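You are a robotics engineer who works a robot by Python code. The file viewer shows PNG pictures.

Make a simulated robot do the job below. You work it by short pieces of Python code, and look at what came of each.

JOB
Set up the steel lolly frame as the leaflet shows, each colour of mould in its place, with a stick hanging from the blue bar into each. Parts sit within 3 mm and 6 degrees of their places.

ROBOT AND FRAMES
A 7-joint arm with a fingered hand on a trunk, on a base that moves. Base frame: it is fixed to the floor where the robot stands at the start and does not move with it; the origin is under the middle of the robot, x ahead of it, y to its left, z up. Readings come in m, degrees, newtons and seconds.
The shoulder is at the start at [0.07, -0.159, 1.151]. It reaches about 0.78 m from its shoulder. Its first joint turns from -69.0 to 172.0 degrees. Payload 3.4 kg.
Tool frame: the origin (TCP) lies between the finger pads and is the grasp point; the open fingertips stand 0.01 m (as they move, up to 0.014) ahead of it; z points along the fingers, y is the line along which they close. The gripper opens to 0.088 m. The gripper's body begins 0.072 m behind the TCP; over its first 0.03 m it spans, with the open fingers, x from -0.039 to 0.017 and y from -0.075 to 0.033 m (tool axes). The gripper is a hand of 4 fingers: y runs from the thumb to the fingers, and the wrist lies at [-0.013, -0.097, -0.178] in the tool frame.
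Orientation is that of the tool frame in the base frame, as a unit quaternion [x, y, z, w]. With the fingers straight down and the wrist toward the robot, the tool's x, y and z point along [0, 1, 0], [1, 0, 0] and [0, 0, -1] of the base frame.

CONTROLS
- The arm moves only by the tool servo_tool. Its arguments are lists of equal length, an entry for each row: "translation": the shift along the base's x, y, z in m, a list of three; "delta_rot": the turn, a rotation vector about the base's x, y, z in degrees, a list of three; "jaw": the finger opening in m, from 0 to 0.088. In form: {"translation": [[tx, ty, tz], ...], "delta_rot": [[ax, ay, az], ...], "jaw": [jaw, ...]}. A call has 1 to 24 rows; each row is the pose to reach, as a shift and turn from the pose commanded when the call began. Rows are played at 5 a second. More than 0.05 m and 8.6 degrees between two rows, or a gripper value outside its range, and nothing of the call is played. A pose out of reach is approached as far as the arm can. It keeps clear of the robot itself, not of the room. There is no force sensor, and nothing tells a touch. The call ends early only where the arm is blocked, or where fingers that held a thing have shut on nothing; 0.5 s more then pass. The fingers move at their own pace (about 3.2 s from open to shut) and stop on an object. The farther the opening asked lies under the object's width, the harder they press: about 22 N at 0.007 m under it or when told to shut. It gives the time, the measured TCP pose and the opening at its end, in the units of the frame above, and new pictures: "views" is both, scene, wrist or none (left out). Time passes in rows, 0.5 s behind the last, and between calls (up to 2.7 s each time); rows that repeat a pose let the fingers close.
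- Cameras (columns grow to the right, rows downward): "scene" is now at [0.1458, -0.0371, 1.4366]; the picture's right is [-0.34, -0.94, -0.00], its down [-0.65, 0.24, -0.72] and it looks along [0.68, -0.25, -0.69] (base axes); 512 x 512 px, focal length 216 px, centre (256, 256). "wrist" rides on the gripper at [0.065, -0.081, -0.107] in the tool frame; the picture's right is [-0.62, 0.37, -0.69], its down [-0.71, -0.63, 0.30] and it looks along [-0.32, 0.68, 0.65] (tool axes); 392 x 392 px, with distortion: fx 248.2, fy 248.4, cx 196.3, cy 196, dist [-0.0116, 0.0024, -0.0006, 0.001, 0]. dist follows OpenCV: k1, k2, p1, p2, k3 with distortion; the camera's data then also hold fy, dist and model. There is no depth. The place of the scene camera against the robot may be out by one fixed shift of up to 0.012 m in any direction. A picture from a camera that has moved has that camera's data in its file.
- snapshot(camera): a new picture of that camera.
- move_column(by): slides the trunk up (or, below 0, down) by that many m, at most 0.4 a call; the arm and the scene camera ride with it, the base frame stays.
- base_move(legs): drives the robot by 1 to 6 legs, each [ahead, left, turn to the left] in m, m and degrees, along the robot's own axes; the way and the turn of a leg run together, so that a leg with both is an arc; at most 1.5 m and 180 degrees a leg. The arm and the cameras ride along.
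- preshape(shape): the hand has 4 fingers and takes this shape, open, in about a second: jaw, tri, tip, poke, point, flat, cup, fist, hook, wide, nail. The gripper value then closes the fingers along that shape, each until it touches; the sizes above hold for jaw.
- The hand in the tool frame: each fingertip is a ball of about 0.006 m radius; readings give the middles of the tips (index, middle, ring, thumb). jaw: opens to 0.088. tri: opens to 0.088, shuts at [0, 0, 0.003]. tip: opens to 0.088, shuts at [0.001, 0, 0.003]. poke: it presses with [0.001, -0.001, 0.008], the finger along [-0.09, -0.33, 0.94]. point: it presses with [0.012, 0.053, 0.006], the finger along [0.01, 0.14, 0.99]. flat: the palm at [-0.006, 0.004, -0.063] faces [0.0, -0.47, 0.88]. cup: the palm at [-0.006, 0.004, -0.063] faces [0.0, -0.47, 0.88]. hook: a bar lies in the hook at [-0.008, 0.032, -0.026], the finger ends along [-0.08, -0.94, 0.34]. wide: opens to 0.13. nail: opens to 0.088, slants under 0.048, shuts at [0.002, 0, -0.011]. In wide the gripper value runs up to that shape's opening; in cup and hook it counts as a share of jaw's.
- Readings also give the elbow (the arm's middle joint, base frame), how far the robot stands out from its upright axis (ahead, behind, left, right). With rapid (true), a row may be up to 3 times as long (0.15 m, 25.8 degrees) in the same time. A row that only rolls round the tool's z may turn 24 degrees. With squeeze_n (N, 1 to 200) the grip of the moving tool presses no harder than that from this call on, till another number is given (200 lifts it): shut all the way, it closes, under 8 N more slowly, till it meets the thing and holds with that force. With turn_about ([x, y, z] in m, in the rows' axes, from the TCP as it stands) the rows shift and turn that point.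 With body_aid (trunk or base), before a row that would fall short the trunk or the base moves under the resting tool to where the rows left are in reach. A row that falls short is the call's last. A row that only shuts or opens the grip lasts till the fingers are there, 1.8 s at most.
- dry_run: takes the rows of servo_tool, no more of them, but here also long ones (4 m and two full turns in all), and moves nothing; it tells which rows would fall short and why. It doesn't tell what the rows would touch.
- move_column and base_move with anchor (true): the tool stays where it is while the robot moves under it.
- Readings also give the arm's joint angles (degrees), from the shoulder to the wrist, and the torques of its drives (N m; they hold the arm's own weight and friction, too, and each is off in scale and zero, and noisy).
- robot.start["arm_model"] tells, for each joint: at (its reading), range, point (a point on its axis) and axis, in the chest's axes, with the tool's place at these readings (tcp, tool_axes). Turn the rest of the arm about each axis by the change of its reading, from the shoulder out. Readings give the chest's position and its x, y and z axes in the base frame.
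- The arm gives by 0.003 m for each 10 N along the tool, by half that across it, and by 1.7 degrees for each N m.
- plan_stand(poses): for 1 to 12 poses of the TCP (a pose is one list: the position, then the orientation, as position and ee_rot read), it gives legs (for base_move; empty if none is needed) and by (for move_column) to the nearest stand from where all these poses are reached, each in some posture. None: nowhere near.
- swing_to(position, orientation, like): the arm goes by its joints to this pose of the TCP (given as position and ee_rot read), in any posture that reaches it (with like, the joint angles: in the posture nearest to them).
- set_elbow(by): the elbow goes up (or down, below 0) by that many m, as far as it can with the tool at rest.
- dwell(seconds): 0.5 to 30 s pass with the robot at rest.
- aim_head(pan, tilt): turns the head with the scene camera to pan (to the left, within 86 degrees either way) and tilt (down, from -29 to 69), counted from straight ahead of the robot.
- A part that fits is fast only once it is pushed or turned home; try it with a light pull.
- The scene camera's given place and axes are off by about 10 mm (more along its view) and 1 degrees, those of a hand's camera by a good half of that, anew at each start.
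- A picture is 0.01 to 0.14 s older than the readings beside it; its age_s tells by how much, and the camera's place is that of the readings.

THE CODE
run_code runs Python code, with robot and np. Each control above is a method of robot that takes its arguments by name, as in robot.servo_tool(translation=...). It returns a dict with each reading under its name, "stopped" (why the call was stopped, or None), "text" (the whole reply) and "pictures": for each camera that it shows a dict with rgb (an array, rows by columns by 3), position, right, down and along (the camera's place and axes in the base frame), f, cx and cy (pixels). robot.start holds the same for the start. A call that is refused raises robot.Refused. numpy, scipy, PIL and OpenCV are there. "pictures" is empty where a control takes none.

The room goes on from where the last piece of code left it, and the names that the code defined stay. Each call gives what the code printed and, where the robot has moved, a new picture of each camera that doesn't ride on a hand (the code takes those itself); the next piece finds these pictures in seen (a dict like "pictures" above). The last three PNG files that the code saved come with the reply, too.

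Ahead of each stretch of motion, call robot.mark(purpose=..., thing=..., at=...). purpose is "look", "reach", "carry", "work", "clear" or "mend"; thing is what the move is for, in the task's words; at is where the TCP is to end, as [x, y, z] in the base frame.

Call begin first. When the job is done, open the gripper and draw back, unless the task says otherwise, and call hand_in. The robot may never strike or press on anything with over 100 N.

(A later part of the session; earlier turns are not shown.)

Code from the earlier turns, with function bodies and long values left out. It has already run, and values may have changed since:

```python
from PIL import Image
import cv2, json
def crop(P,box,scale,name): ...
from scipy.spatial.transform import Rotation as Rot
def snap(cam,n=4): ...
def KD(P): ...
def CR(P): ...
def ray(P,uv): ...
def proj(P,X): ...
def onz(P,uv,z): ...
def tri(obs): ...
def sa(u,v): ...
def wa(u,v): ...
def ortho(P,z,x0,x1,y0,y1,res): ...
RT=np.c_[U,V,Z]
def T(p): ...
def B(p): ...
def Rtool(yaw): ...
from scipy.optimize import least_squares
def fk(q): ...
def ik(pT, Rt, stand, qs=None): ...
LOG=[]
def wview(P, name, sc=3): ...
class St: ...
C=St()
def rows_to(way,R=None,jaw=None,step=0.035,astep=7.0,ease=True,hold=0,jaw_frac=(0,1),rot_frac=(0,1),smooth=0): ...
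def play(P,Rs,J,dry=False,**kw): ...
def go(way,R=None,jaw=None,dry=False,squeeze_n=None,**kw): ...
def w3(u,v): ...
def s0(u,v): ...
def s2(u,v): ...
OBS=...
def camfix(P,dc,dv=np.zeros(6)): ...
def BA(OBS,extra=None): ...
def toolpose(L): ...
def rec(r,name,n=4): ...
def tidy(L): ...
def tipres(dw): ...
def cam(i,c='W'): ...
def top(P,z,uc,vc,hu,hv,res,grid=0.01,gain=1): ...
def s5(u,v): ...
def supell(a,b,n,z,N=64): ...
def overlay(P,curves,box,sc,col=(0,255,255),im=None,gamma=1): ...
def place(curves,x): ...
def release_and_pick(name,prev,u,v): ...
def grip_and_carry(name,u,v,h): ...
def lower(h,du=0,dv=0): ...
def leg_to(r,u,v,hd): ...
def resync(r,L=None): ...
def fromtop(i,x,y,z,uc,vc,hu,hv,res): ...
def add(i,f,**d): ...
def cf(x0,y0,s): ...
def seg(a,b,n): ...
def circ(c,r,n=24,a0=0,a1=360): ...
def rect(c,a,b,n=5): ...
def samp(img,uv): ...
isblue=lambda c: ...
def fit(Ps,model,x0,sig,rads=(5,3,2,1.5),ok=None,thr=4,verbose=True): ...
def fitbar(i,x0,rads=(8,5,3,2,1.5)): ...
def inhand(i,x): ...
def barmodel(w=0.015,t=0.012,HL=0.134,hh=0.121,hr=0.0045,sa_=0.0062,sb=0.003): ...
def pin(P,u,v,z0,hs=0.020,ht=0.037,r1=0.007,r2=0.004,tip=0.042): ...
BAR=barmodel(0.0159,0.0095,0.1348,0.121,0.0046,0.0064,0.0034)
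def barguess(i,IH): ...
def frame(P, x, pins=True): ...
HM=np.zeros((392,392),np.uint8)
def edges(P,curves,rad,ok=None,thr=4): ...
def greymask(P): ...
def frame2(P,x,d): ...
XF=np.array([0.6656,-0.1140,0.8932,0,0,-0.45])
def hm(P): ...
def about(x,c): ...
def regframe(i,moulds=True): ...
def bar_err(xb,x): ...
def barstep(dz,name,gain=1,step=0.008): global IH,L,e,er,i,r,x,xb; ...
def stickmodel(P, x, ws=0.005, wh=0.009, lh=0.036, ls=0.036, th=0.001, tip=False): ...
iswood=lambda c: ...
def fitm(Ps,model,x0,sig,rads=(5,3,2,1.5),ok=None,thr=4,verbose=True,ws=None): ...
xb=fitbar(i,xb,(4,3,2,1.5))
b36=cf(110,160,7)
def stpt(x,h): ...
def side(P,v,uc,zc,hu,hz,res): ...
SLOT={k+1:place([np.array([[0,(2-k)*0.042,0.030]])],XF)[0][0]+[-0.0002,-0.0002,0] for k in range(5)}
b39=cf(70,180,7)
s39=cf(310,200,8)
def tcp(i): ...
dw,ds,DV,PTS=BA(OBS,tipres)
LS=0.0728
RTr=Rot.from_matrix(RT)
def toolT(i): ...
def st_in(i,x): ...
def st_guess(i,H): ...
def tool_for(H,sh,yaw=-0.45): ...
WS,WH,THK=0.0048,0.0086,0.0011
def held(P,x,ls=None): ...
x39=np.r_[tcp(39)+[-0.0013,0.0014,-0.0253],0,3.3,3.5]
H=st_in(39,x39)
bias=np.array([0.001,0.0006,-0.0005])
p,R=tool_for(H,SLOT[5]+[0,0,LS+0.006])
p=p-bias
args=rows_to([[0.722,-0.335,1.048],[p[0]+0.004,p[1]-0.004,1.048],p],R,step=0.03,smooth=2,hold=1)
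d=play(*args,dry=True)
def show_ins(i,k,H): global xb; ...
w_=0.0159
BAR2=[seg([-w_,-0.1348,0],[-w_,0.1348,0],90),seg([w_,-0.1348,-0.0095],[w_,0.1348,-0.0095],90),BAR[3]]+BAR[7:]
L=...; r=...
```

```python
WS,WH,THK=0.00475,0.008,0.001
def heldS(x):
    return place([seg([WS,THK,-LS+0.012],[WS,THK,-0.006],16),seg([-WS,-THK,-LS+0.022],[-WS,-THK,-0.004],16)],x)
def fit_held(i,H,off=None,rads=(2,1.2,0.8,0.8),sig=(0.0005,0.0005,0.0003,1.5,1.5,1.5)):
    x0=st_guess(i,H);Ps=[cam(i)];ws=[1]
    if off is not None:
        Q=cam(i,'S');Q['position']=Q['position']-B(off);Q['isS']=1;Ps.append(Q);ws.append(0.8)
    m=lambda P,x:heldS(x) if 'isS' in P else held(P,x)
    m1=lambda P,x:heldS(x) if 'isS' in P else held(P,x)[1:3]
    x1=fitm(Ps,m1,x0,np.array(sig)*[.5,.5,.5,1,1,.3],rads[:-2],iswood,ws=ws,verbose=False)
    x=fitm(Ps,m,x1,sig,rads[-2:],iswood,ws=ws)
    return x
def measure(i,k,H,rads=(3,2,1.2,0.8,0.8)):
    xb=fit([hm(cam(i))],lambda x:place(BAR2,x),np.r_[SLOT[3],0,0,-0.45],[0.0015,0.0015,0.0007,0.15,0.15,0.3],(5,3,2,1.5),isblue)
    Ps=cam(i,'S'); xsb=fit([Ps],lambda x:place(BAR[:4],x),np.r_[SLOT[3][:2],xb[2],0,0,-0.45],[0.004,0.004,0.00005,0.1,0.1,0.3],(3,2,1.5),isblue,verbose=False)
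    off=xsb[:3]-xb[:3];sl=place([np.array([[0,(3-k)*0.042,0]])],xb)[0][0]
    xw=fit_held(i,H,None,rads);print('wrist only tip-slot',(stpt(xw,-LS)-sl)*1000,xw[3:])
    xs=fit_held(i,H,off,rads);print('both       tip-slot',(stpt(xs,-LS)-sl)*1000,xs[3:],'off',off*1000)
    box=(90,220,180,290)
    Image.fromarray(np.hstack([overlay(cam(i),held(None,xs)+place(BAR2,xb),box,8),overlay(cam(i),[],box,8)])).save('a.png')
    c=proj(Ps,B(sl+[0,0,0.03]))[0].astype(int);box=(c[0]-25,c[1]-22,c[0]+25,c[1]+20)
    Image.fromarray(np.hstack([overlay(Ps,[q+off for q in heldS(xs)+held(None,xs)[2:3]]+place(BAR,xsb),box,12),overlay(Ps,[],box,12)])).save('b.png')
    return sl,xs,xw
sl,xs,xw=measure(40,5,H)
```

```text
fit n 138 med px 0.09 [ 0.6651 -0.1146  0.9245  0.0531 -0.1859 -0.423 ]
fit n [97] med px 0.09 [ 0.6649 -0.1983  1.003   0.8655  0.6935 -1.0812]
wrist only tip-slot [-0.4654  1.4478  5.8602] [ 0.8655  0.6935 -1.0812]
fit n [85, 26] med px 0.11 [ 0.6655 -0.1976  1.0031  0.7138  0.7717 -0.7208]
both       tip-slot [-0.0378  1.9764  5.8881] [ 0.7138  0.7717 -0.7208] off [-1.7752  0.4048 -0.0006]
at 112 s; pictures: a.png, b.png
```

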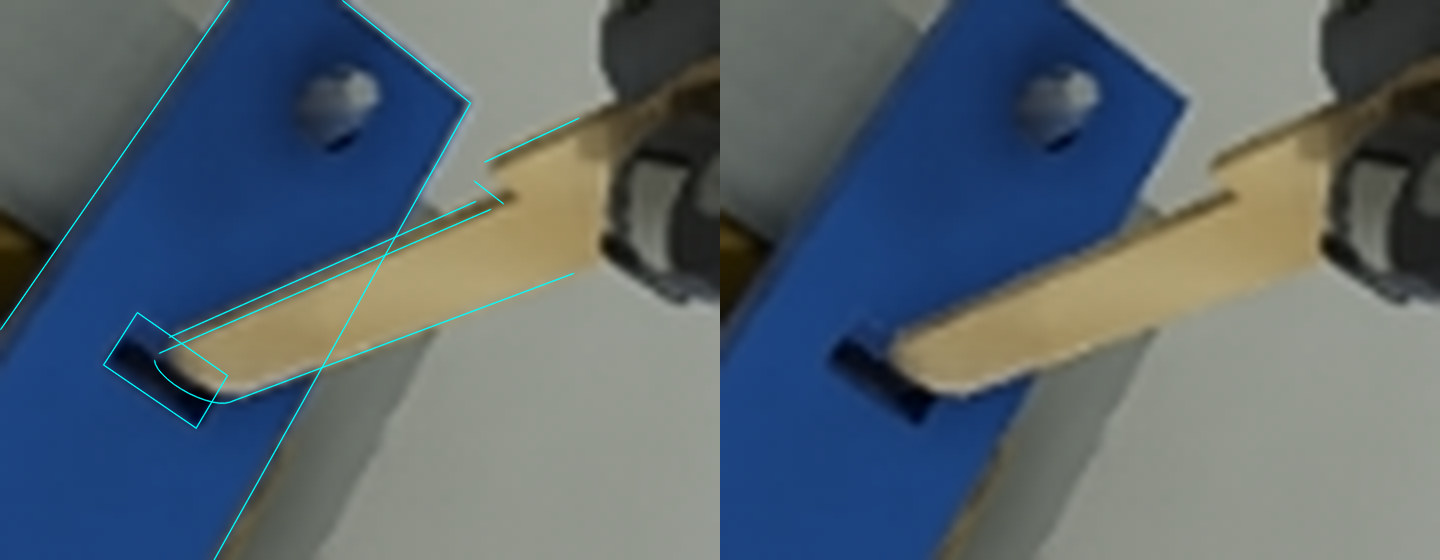

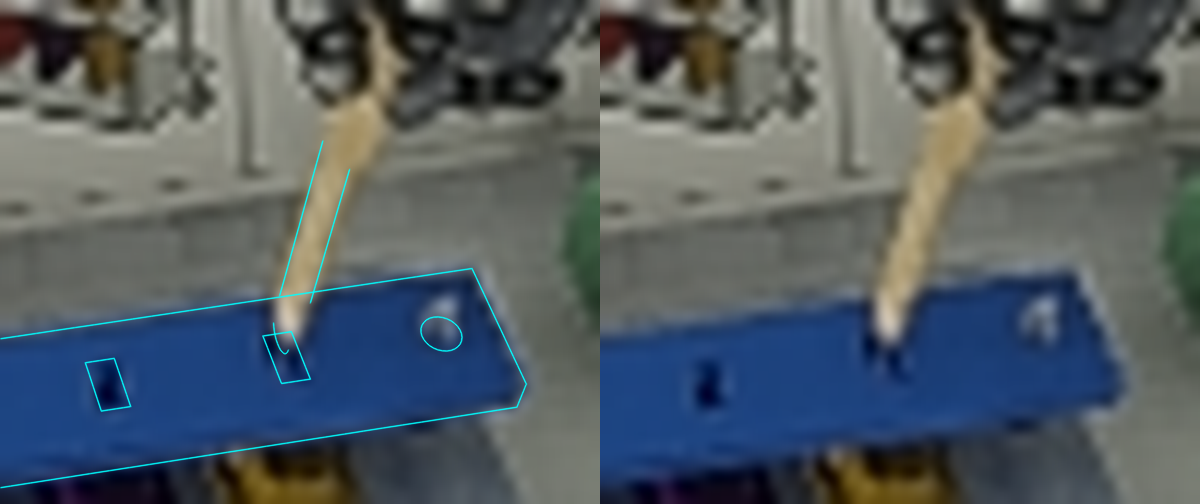

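```python
Rn=Rot.from_rotvec(B([-0.4,-0.6,0]),degrees=True)*C.R
r=go([C.p-[0,0,0.022]],Rn,step=0.007,rot_frac=(0,0.15),hold=1);print(r['fingertips'])
L=rec(r,'tip in slot5',6);i=len(LOG)-1
box=(90,210,200,290)
Image.fromarray(np.hstack([overlay(cam(j),[],box,7) for j in (i-1,i)])).save('a.png')
crop(L['S'],(285,265,335,315),12,'b.png')
```

```text
t 113.6 cmd [ 0.6635 -0.2002  1.0058] meas-cmd mm [-0.1  0.5  2.6] rot [ 0.15 -0.06 -0.11] open 0.0 q [142.7, 46.3, 31.8, 115.8, -84.0, -96.2, 155.1]
[[0.0083, 0.0032, 0.0029], [-0.0079, 0.0041, 0.0029], [-0.0203, -0.0031, -0.0548], [0.0012, -0.0074, 0.003]]
view 41
at 114 s; pictures: scene, a.png, b.png
```

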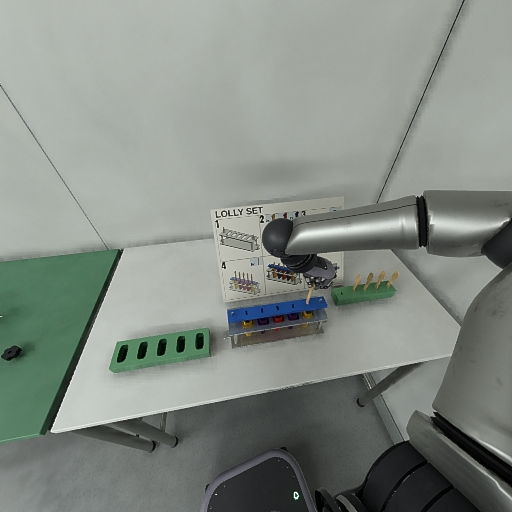

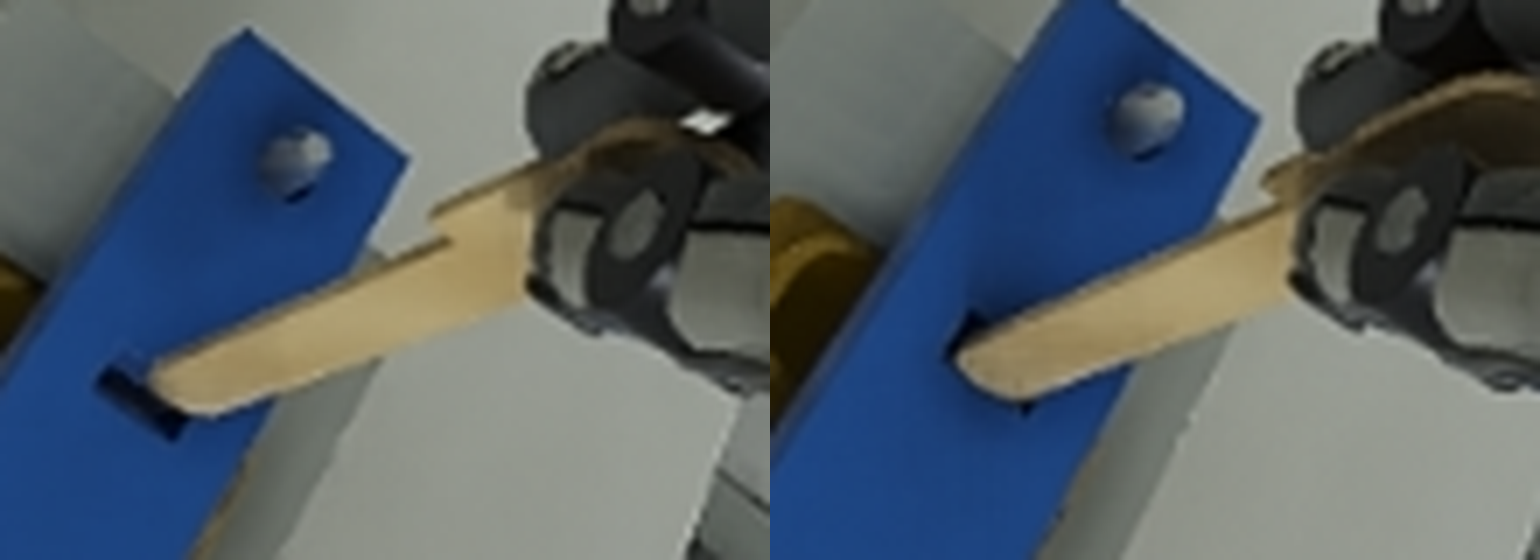

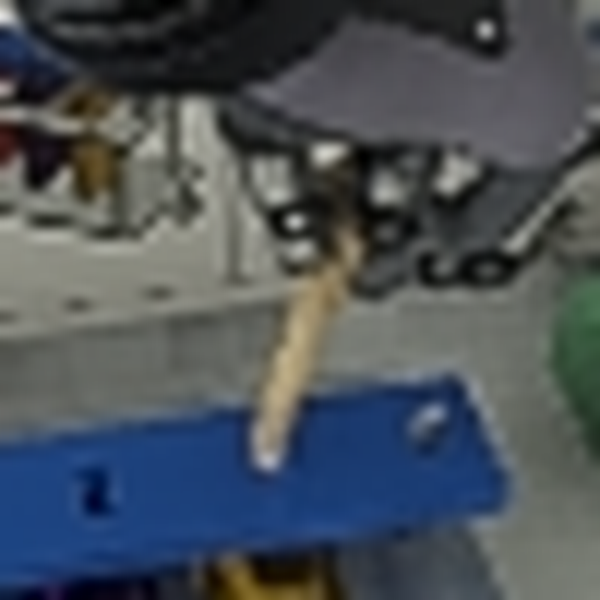

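```python
xb41=fit([hm(cam(41))],lambda x:place(BAR2,x),np.r_[SLOT[3],0,0,-0.45],[0.0015,0.0015,0.0007,0.15,0.15,0.3],(5,3,2,1.5),isblue)
sl41=place([np.array([[0,-0.084,0]])],xb41)[0][0];print(sl41,tcp(41),tcp(40),sl)
box=(105,245,145,280)
Image.fromarray(np.hstack([overlay(cam(41),place(BAR2,xb41),box,18,gamma=0.6),overlay(cam(41),[],box,18,gamma=0.6)])).save('a.png')
Image.fromarray(np.hstack([overlay(cam(34),[],(55,112,97,150),16,gamma=0.5),overlay(cam(28),[],(55,112,97,150),16,gamma=0.5)])).save('b.png')
Image.fromarray(np.hstack([side(cam(j,c),tcp(j)[1]+0.0025,tcp(j)[0],tcp(j)[2]-0.04,0.018,0.065,0.00012) for j,c in ((40,'W'),(41,'W'),(40,'S'),(41,'S'))])).save('c.png')
```

```text
fit n 137 med px 0.11 [ 0.6649 -0.1148  0.9241  0.0427 -0.1394 -0.4408]
[ 0.6643 -0.1988  0.9241] [ 0.6636 -0.1992  1.0074] [ 0.6648 -0.1999  1.0283] [ 0.6645 -0.1986  0.9244]
at 114 s; pictures: a.png, b.png, c.png
```

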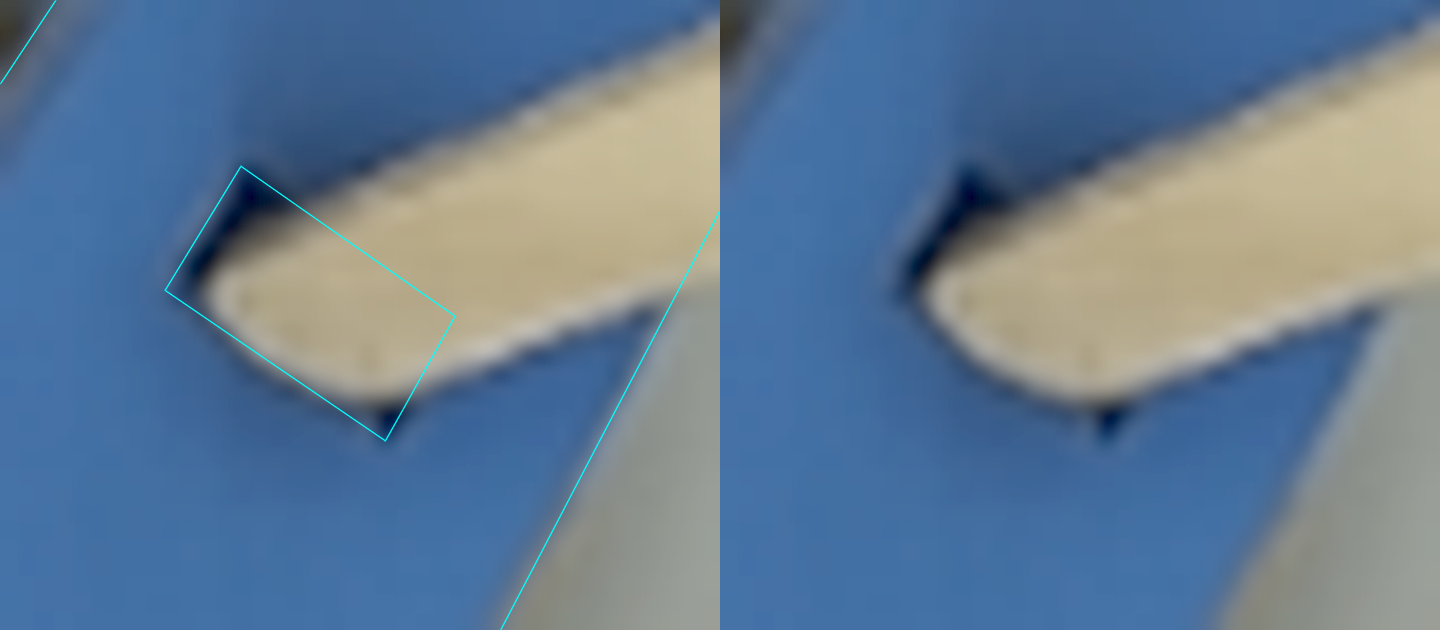

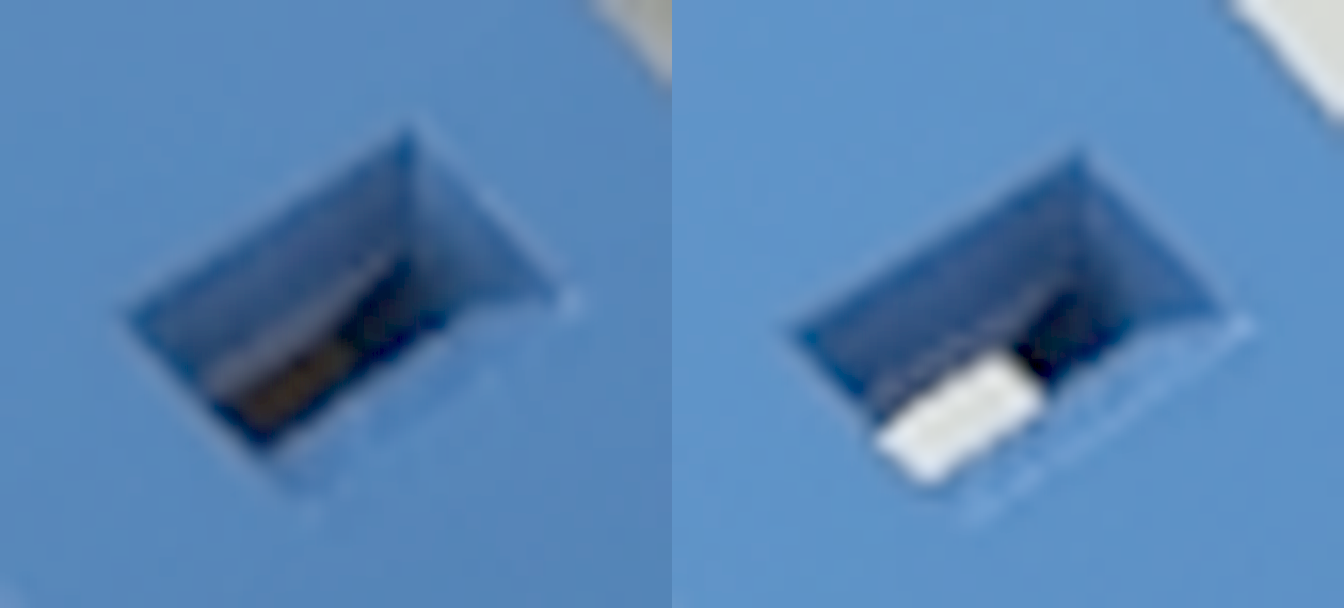

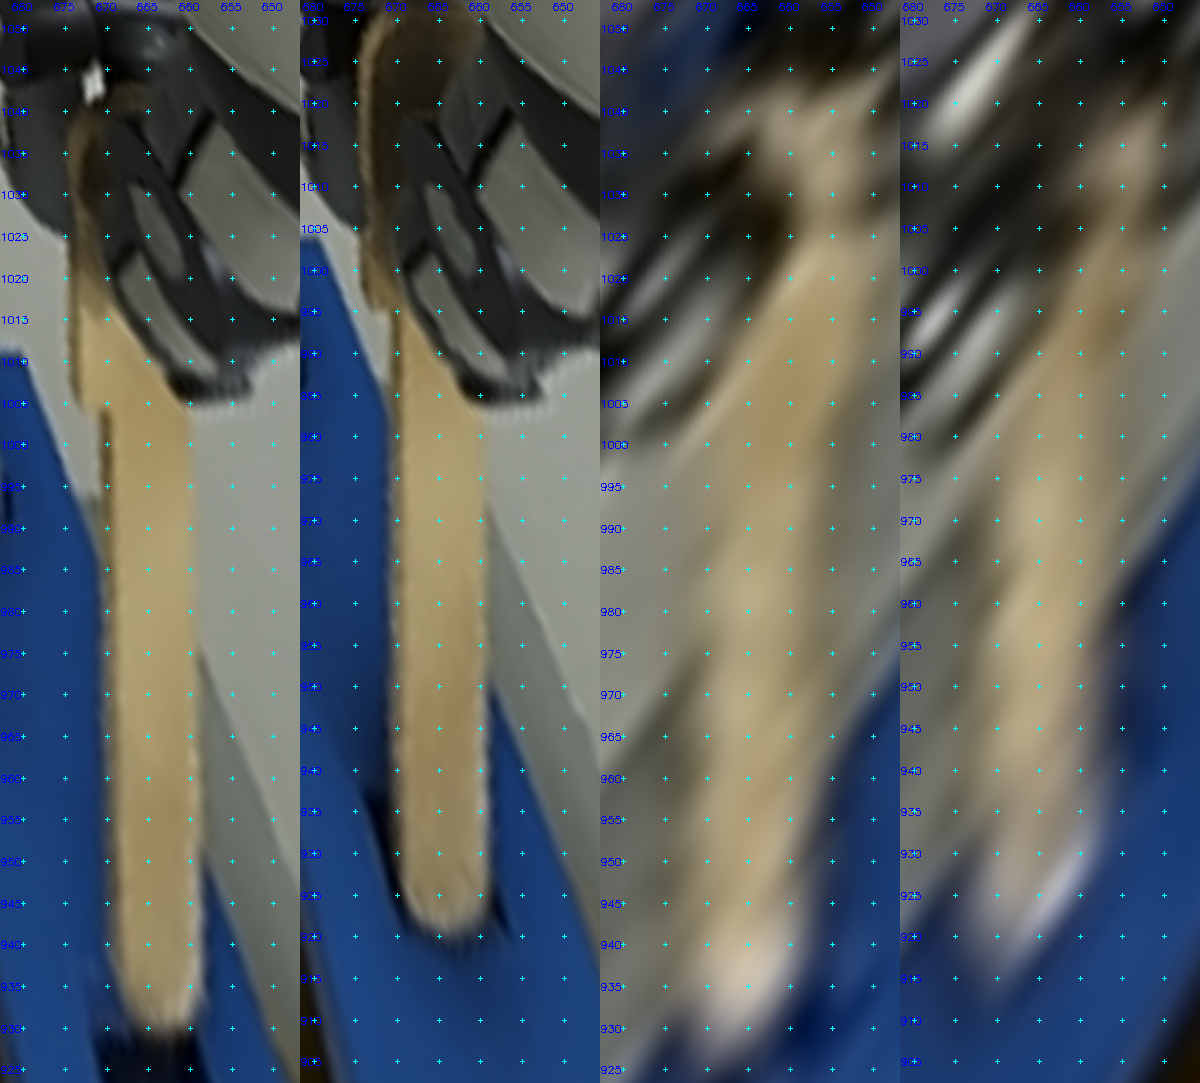

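```python
LS=0.070;WS,WH,THK=0.005,0.008,0.001
def held(P,x,ls=None):
    ls=ls or LS
    t=np.linspace(0.6,np.pi-0.3,40)
    cs=[seg([WS,THK,-ls+WS],[WS,THK,-0.002],30),seg([-WS,THK,-ls+WS],[-WS,THK,-0.012],40),np.c_[WS*np.cos(t),THK+0*t,-ls+WS-WS*np.sin(t)],seg([WS+0.0012,THK,0],[WH,THK,0],12)]
    return place(cs,x)
def lumaP(P):
    Q=dict(P);return Q
def corners(i,tip,sh):
    # tip, sh: pixel of the lowest point and of the inner shoulder corner of the near face
    pass
for j,g in((39,x39),(40,xw),(41,np.r_[tcp(41)+[0.0005,0.001,-0.013],1.7,0,0])):
    x1=fitm([cam(j)],lambda P,x:held(P,x)[1:3],g,[0.0002,0.0002,0.0002,2,2,0.3],(3,2),iswood,verbose=False)
    x2=fitm([cam(j)],held,x1,[0.0005,0.0003,0.0005,2,2,1.5],(1.2,1.0),iswood)
    print(j,'tip',stpt(x2,-LS),'in hand',st_in(j,x2)[0]*1000)
print((stpt(x2,-LS)-sl41)*1000)
Image.fromarray(overlay(cam(41),held(None,x2),(105,220,185,280),12)).save('c.png')
H=st_in(41,x2)
robot.mark(purpose='mend',thing='stick',at=list(B(SLOT[5]+[0,0,0.014])))
Rn=Rot.from_rotvec(B([-1.7,0,0]),degrees=True)*C.R
p=C.p+[0,-0.0003,0.0035]
r=play(np.array([C.p+[0,0,0.0035],p,p]),[C.R,Rn,Rn],np.zeros(3))
L=rec(r,'mend slot5',6);i=len(LOG)-1
def measure(i,k,H):
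    xb=fit([hm(cam(i))],lambda x:place(BAR2,x),np.r_[SLOT[3],0,0,-0.45],[0.0015,0.0015,0.0007,0.15,0.15,0.3],(5,3,2,1.5),isblue,verbose=False)
    sl=place([np.array([[0,(3-k)*0.042,0]])],xb)[0][0]
    xs=fit_held(i,H);e=stpt(xs,-LS)-sl;print('slot',sl,'tip-slot',e*1000,'rot',xs[3:],'in hand',st_in(i,xs)[0]*1000)
    box=(95,220,185,290)
    Image.fromarray(np.hstack([overlay(cam(i),held(None,xs)+place(BAR2,xb),box,8),overlay(cam(i),[],box,8)])).save('a.png')
    return sl,xs,e
def fit_held(i,H,rads=(4,3,2)):
    x1=fitm([cam(i)],lambda P,x:held(P,x)[1:3],st_guess(i,H),[0.0001,0.0001,0.0001,3,3,0.3],rads,iswood,verbose=False)
    return fitm([cam(i)],held,x1,[0.0005,0.0003,0.0002,2,2,1.5],(1.2,1.0),iswood)
sl,xs,e=measure(i,5,H)
```

```text
fit n [104] med px 0.09 [ 0.7274 -0.3446  1.0072  1.8423  1.9857  9.3947]
39 tip [ 0.7248 -0.3425  0.9373] in hand [-1.3032 -1.1792 23.4189]
fit n [69] med px 0.10 [ 0.6647 -0.1982  1.003   0.9563  0.2019  2.2721]
40 tip [ 0.6645 -0.1971  0.933 ] in hand [-1.4789 -1.7536 25.3361]
fit n [73] med px 0.12 [ 0.6641 -0.1981  0.9942  1.6837 -1.3136 -0.2422]
41 tip [ 0.6657 -0.1961  0.9243] in hand [-0.5056 -1.1379 13.1208]
[1.4792 2.6769 0.2245]
t 114.3 cmd [ 0.6635 -0.2005  1.0093] meas-cmd mm [-1.1  0.5 -0.7] rot [ 0.01 -0.07 -0.06] open 0.0 q [142.6, 44.9, 31.6, 115.9, -84.0, -96.9, 155.8]
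view 42
fit n [69] med px 0.12 [ 0.6633 -0.1985  0.9955  2.9514 -0.216   0.037 ]
slot [ 0.6639 -0.1974  0.9252] tip-slot [-0.36    2.4723  0.3516] rot [ 2.9514 -0.216   0.037 ] in hand [-0.6832 -1.6812 13.1466]
at 114 s; pictures: scene, c.png, a.png
```

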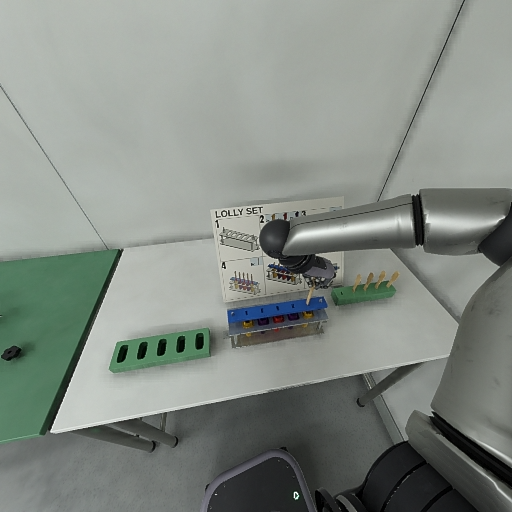

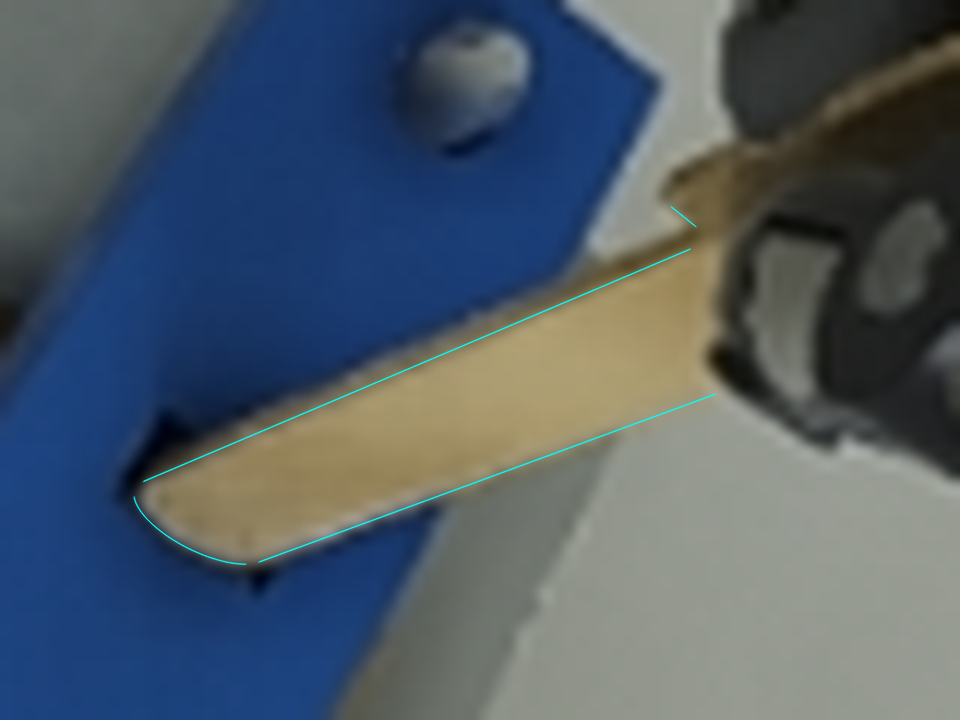

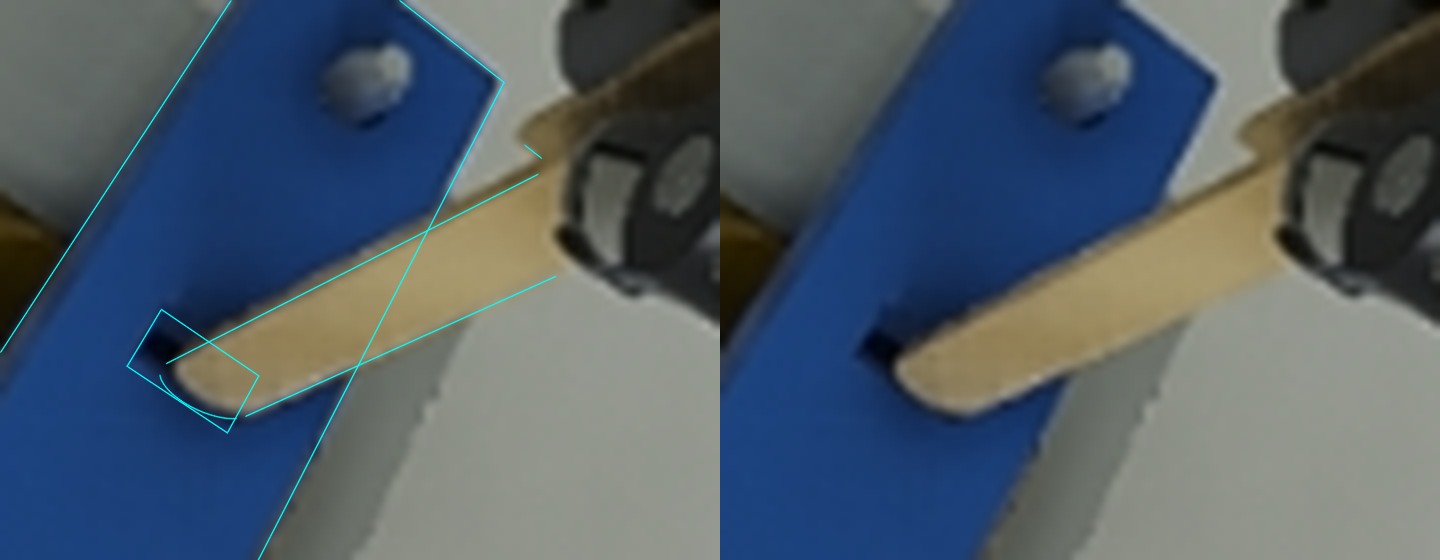

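```python
def redP(P):
    Q=dict(P);a=P['rgb'].astype(float);Y=a@[0.299,0.587,0.114];Q['rgb']=np.stack([Y,Y,0.35*(a[...,0]-a[...,2])],-1);return Q
def tippix(i,x):
    # farthest wood pixel along the stick
    P=cam(i);a=P['rgb'].astype(float);m=((a[...,0]-a[...,2])>22)&(a[...,0]>a[...,1])&(a[...,2]>0.33*a[...,0])&(a[...,0]>90)
    n,lab=cv2.connectedComponents(m.astype(np.uint8),connectivity=4);c=proj(P,B(stpt(x,-0.012)))[0].round().astype(int)
    ys,xs_=np.nonzero(lab==lab[c[1],c[0]]);d=proj(P,B(stpt(x,-LS)))[0]-c;d/=np.linalg.norm(d);s=(np.c_[xs_,ys]-c)@d
    k=s>s.max()-9;return np.c_[xs_,ys][k].mean(0)
def fit_held(i,H,verbose=True,sz=0.0002):
    P=cam(i);x0=st_guess(i,H);tp_=tippix(i,x0)
    gp=tcp(i)+toolT(i).apply([0,0,0.003]);h=(gp-x0[:3])@Rot.from_rotvec(x0[3:],degrees=True).apply([0,0,1]);piv=stpt(x0,h)
    def sw(a): R=Rot.from_rotvec([a[0],a[1],0],degrees=True);return np.r_[piv+R.apply(x0[:3]-piv),(R*Rot.from_rotvec(x0[3:],degrees=True)).as_rotvec(degrees=True)]
    a=least_squares(lambda a:proj(P,B(stpt(sw(a),-LS+0.007)+[0,0.0007,0]))[0]-tp_,[0,0]).x;x1=sw(a)
    x1=fitm([redP(P)],lambda P,x:held(P,x)[1:3],x1,[0.0001,0.0001,0.0001,2,2,0.3],(2,),verbose=False)
    return fitm([redP(P)],held,x1,[0.0005,0.0002,sz,2,2,0.7],(1.2,1.0),verbose=verbose)
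WS=0.0048
for j,HH in((39,st_in(39,x39)),(40,st_in(39,x39)),(41,H)):
    x2=fit_held(j,HH);print(j,stpt(x2,-LS),st_in(j,x2)[0]*1000)
print((stpt(x2,-LS)-sl41)*1000)
sl,xs,e=measure(42,5,st_in(41,x2));print(tcp(42),LOG[42]['r']['fingertips'],[LOG[j]['r']['joint torques'] for j in(40,41,42)])
Image.fromarray(np.hstack([overlay(cam(j,'S'),[],(295,275,330,315),12) for j in (40,41,42)])).save('b.png')
```

```text
fit n [111] med px 0.09 [ 0.7277 -0.3439  1.0052  0.7199  2.8524  7.4609]
39 [ 0.7242 -0.3433  0.9353] [-1.0372 -1.7996 25.3597]
fit n [111] med px 0.12 [ 0.6649 -0.198   1.0029  0.7363  0.4004  0.3667]
40 [ 0.6644 -0.1971  0.9329] [-1.3256 -1.9846 25.3729]
fit n [114] med px 0.11 [ 0.6643 -0.198   0.9941  1.4209 -0.8809 -2.1824]
41 [ 0.6654 -0.1963  0.9242] [-0.3676 -1.2804 13.2101]
[1.1341 2.4687 0.1255]
fit n [113] med px 0.11 [ 0.6634 -0.1984  0.9954  1.6909  0.7661 -2.4603]
slot [ 0.6639 -0.1974  0.9252] tip-slot [-1.4215  1.1154  0.1981] rot [ 1.6909  0.7661 -2.4603] in hand [-0.6111 -1.8541 13.2427]
[ 0.663  -0.1997  1.0087] [[0.0074, 0.0029, 0.0046], [-0.0079, 0.0046, 0.0027], [-0.0203, -0.0031, -0.0548], [0.001, -0.0071, 0.0015]] [[8.33, -4.48, 3.68, -1.92, -0.21, -0.28, 0.05], [6.78, -3.92, 2.53, -1.55, -0.03, 0.09, -0.06], [8.44, -4.2, 3.4, -2.0, -0.33, -0.45, 0.06]]
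at 114 s; pictures: a.png, b.png
```

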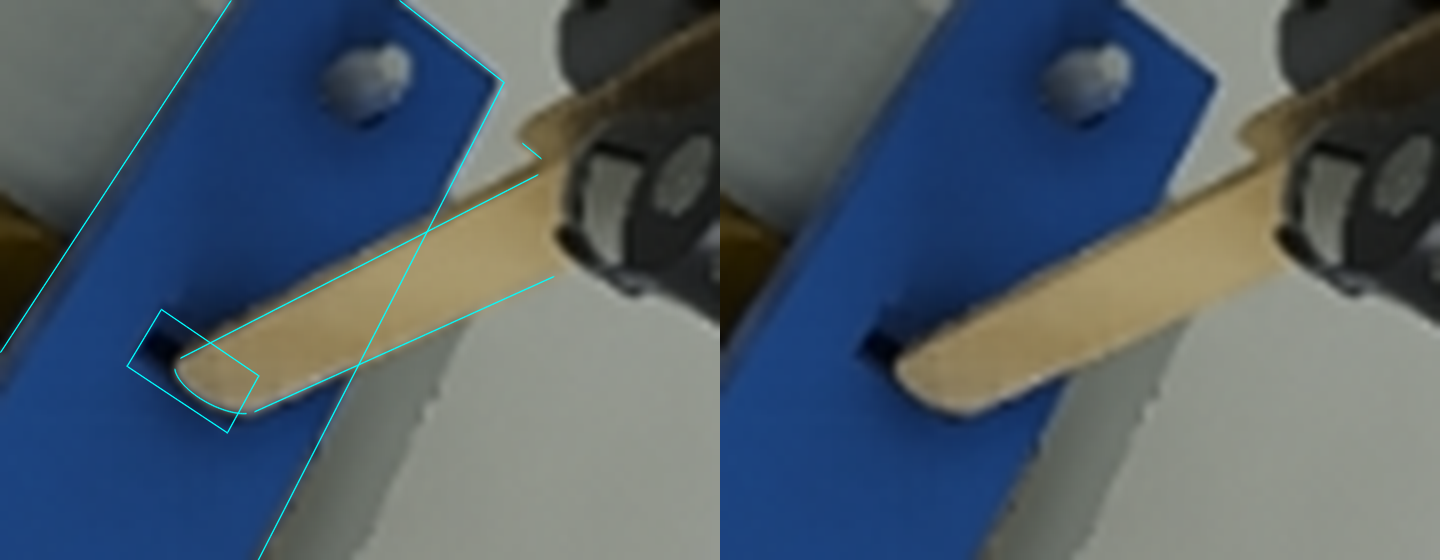

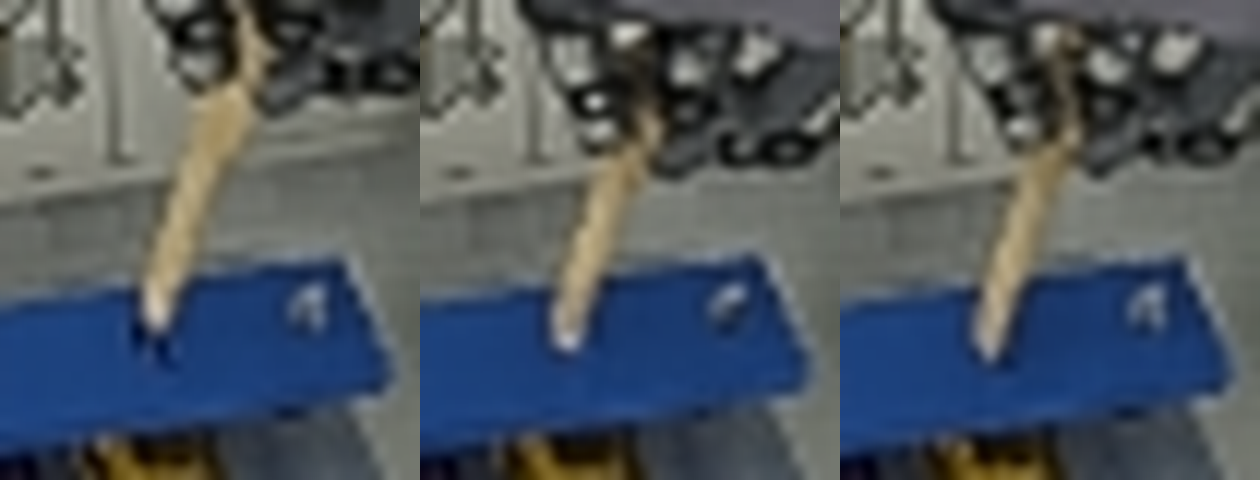

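```python
H=st_in(42,xs)
Rn=Rot.from_rotvec(B([-1.0,-0.85,0]),degrees=True)*C.R
p=C.p.copy()
r=play(np.array([p,p-[0,0,0.002],p-[0,0,0.006],p-[0,0,0.006]]),[Rn]*4,np.zeros(4));print(r['fingertips'],r['joint torques'])
L=rec(r,'mend slot5 b',6);i=len(LOG)-1
box=(95,215,195,290)
Image.fromarray(np.hstack([overlay(cam(j),held(None,st_guess(j,H)),box,7) for j in (i-1,i)])).save('a.png')
```

```text
t 115.3 cmd [ 0.6635 -0.2005  1.0033] meas-cmd mm [1.3 0.9 3.7] rot [0.03 0.03 0.04] open 0.0 q [141.3, 44.7, 32.3, 116.2, -85.3, -97.5, 157.2]
[[0.0074, 0.0029, 0.0046], [-0.0079, 0.0046, 0.0027], [-0.0203, -0.0031, -0.0548], [-0.0007, -0.0056, 0.0009]] [6.59, -2.84, 2.89, -1.61, 0.04, 0.07, -0.02]
view 43
at 115 s; pictures: scene, a.png
```

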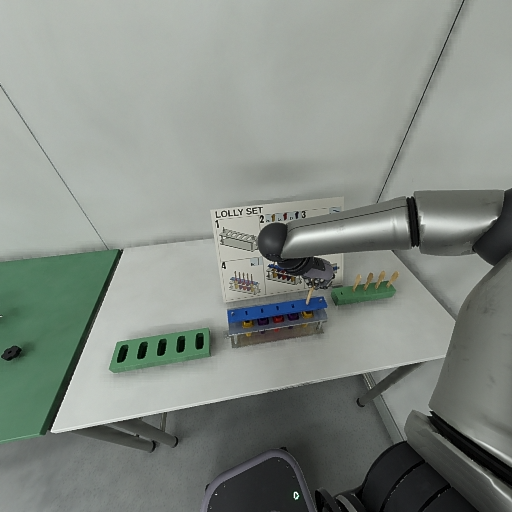

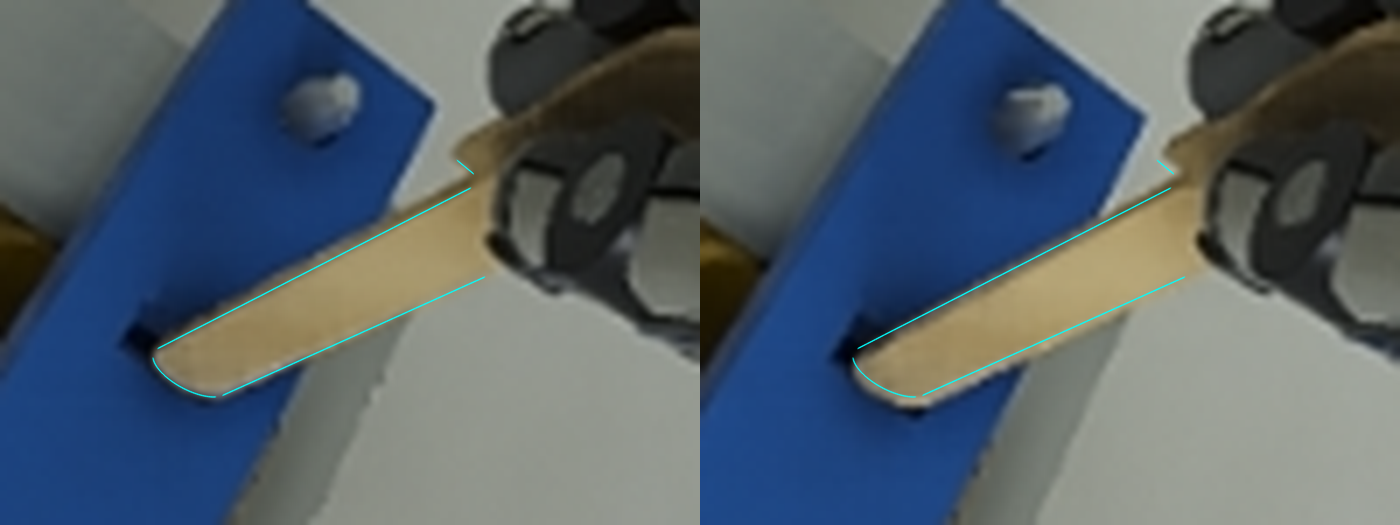

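```python
def measure(i,k,H,sz=0.0002):
    xb=fit([hm(cam(i))],lambda x:place(BAR2,x),np.r_[SLOT[3],0,0,-0.45],[0.0015,0.0015,0.0007,0.15,0.15,0.3],(5,3,2,1.5),isblue,verbose=False)
    sl=place([np.array([[0,(3-k)*0.042,0]])],xb)[0][0]
    xs=fit_held(i,H,False,sz);e=stpt(xs,-LS)-sl;print(i,'slot',sl,'tcp-slot',(tcp(i)-sl)*1000,'\n  tip-slot',e*1000,'rot',xs[3:],'in hand',st_in(i,xs)[0]*1000)
    box=(95,220,185,290)
    Image.fromarray(np.hstack([overlay(cam(i),held(None,xs)+place(BAR2,xb),box,8),overlay(cam(i),[],box,8)])).save('a.png')
    return sl,xs,e
sl,xs,e=measure(43,5,H,0.001);Image.open('a.png').save('c.png');H=st_in(43,xs)
r=go([C.p+[0,0,0.011]],step=0.008,hold=1);print(r['fingertips'],r['joint torques'])
L=rec(r,'mend slot5 c',8);i=len(LOG)-1
sl,xs,e=measure(i,5,H,0.0005)
Image.fromarray(np.hstack([overlay(cam(j,'S'),[],(295,275,330,315),12) for j in (42,43,44)])).save('b.png')
```

```text
43 slot [ 0.6654 -0.196   0.9256] tcp-slot [-0.6233 -2.6716 80.9628] 
  tip-slot [-0.3896  0.8081 -1.1257] rot [ 1.8922  0.1166 -2.3018] in hand [-0.787  -1.8316 12.0231]
t 116.3 cmd [ 0.6635 -0.2005  1.0143] meas-cmd mm [-0.5  1.5 -1.8] rot [-0.2   0.12 -0.09] open 0.0 q [142.7, 44.8, 32.3, 116.2, -84.5, -98.3, 156.4]
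[[0.0074, 0.0029, 0.0046], [-0.0079, 0.0046, 0.0027], [-0.0203, -0.0031, -0.0548], [-0.0007, -0.0056, 0.0009]] [9.05, -4.3, 3.68, -2.3, -0.24, -0.39, 0.0]
view 44
44 slot [ 0.6638 -0.1959  0.9247] tcp-slot [-0.8527 -2.6834 88.5524] 
  tip-slot [-0.4522  1.7336  6.0889] rot [ 2.5237  0.0155 -1.5354] in hand [-0.7626 -2.0367 12.4189]
at 116 s; pictures: scene, c.png, a.png, b.png
```

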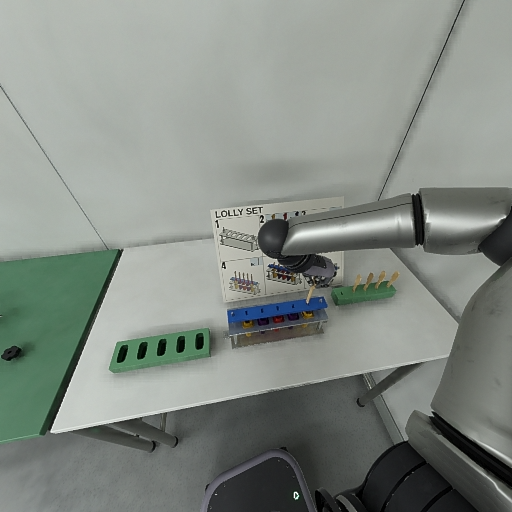

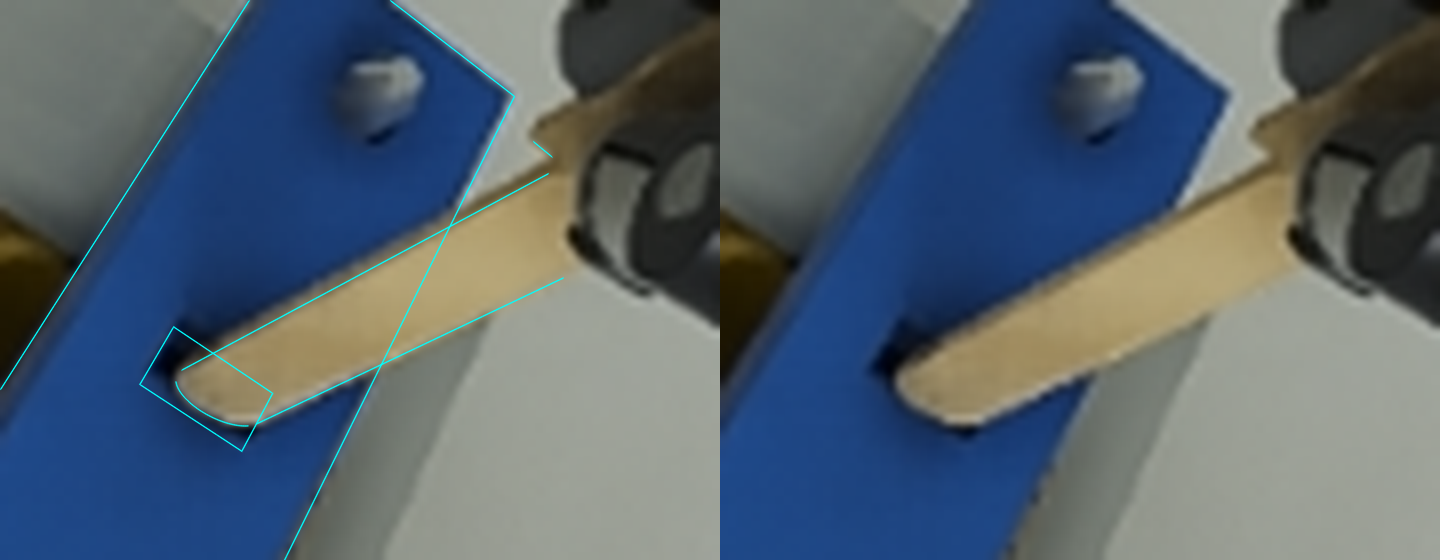

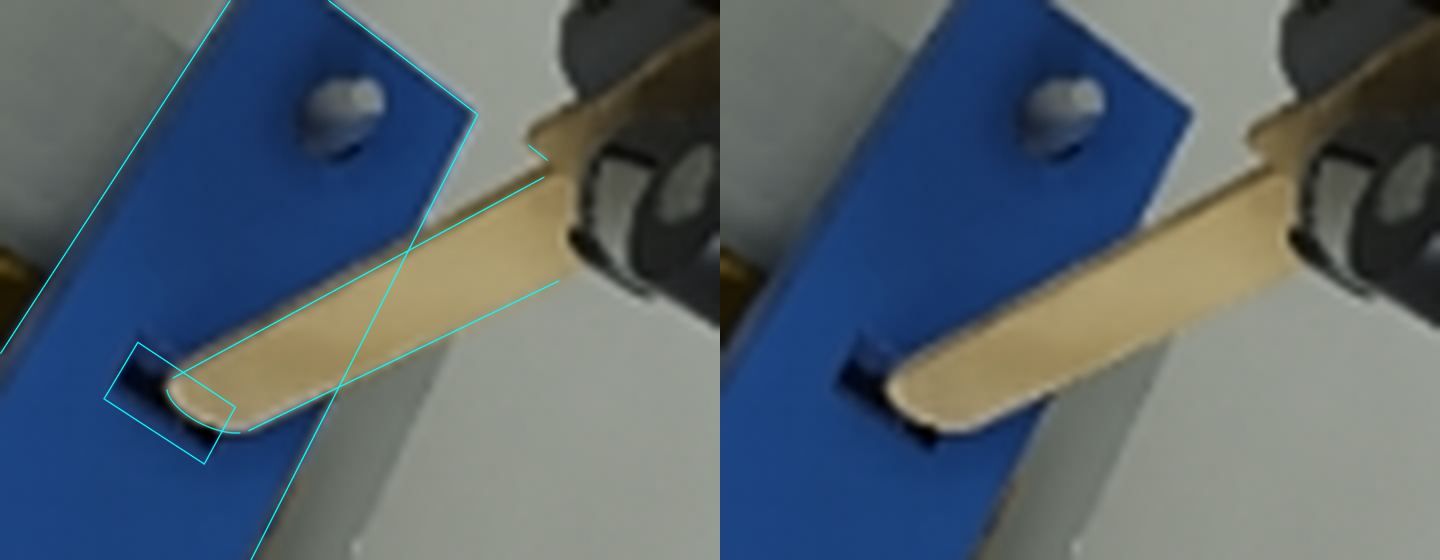

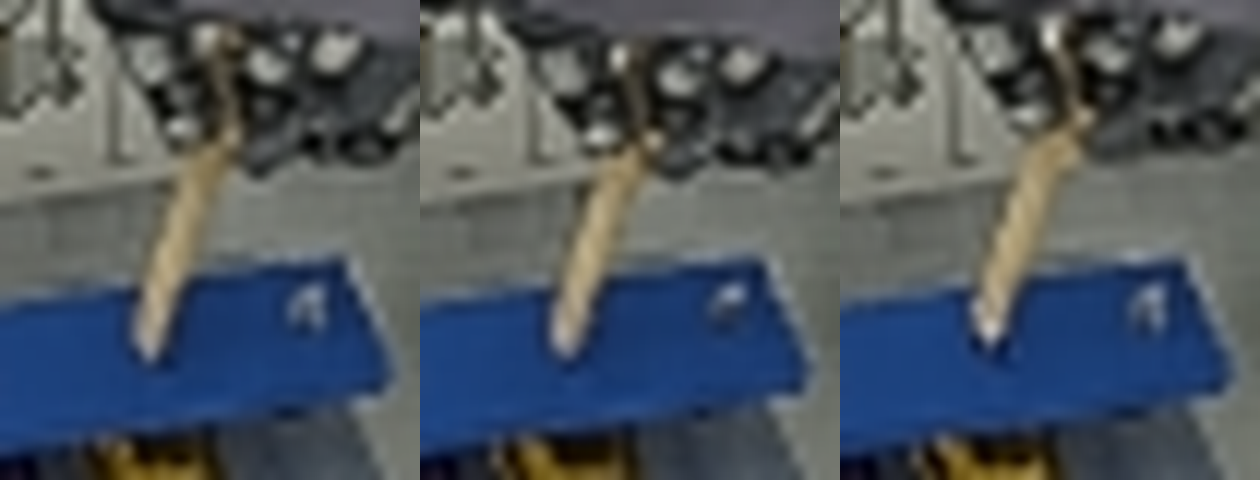

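```python
def woodmask(P):
    a=P['rgb'].astype(float);m=((a[...,0]-a[...,2])>15)&(a[...,0]>a[...,1])&(a[...,2]>0.33*a[...,0])&(a[...,0]>70)
    return cv2.dilate(m.astype(np.uint8),np.ones((9,9),np.uint8))
BAR3=[seg([-w_,-0.1348,0],[-w_,0.1348,0],120),seg([w_,-0.1348,-0.0095],[w_,0.1348,-0.0095],120),seg([-w_,-0.1348,0],[w_,-0.1348,0],30)]
for j in (40,41,42,43,44):
    P=cam(j);P['mask']=HM|woodmask(P)
    for M in (BAR3,BAR3+BAR[7:]):
        xb=fit([P],lambda x:place(M,x),np.r_[SLOT[3],0,0,-0.45],[0.0008,0.0008,0.0006,0.1,0.1,0.2],(3,2,1.5),isblue,verbose=False)
        print(j,place([np.array([[0,-0.084,0]])],xb)[0][0],xb[3:])
Image.fromarray(np.hstack([overlay(cam(44),place(BAR3+BAR[7:],xb),(0,200,175,392),4,gamma=0.6),overlay(cam(44),[],(0,200,175,392),4,gamma=0.6)])).save('a.png')
c=proj(cam(44),B(SLOT[4]))[0].astype(int);box=(c[0]-18,c[1]-16,c[0]+18,c[1]+16)
Image.fromarray(np.hstack([overlay(cam(44),place(BAR3+BAR[7:],xb),box,18,gamma=0.6),overlay(cam(44),[],box,18,gamma=0.6)])).save('b.png')
```

```text
40 [ 0.6646 -0.1984  0.9247] [ 0.0135 -0.0038 -0.4179]
40 [ 0.6645 -0.1986  0.9245] [ 0.066  -0.0557 -0.4093]
41 [ 0.6643 -0.1986  0.9243] [ 0.0047 -0.0032 -0.4759]
41 [ 0.6642 -0.1988  0.924 ] [ 0.0177 -0.0467 -0.4517]
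42 [ 0.6635 -0.1992  0.9237] [-0.0045 -0.0007 -0.5343]
42 [ 0.6639 -0.1974  0.9252] [-1.3901 -0.0418 -0.2049]
43 [ 0.665  -0.1979  0.924 ] [ 0.0103 -0.0016 -0.443 ]
43 [ 0.665  -0.198   0.9239] [ 0.0215 -0.0316 -0.4174]
44 [ 0.6634 -0.1978  0.923 ] [ 0.0228  0.0047 -0.5205]
44 [ 0.6634 -0.1978  0.9229] [ 0.0462 -0.021  -0.5002]
at 116 s; pictures: a.png, b.png
```

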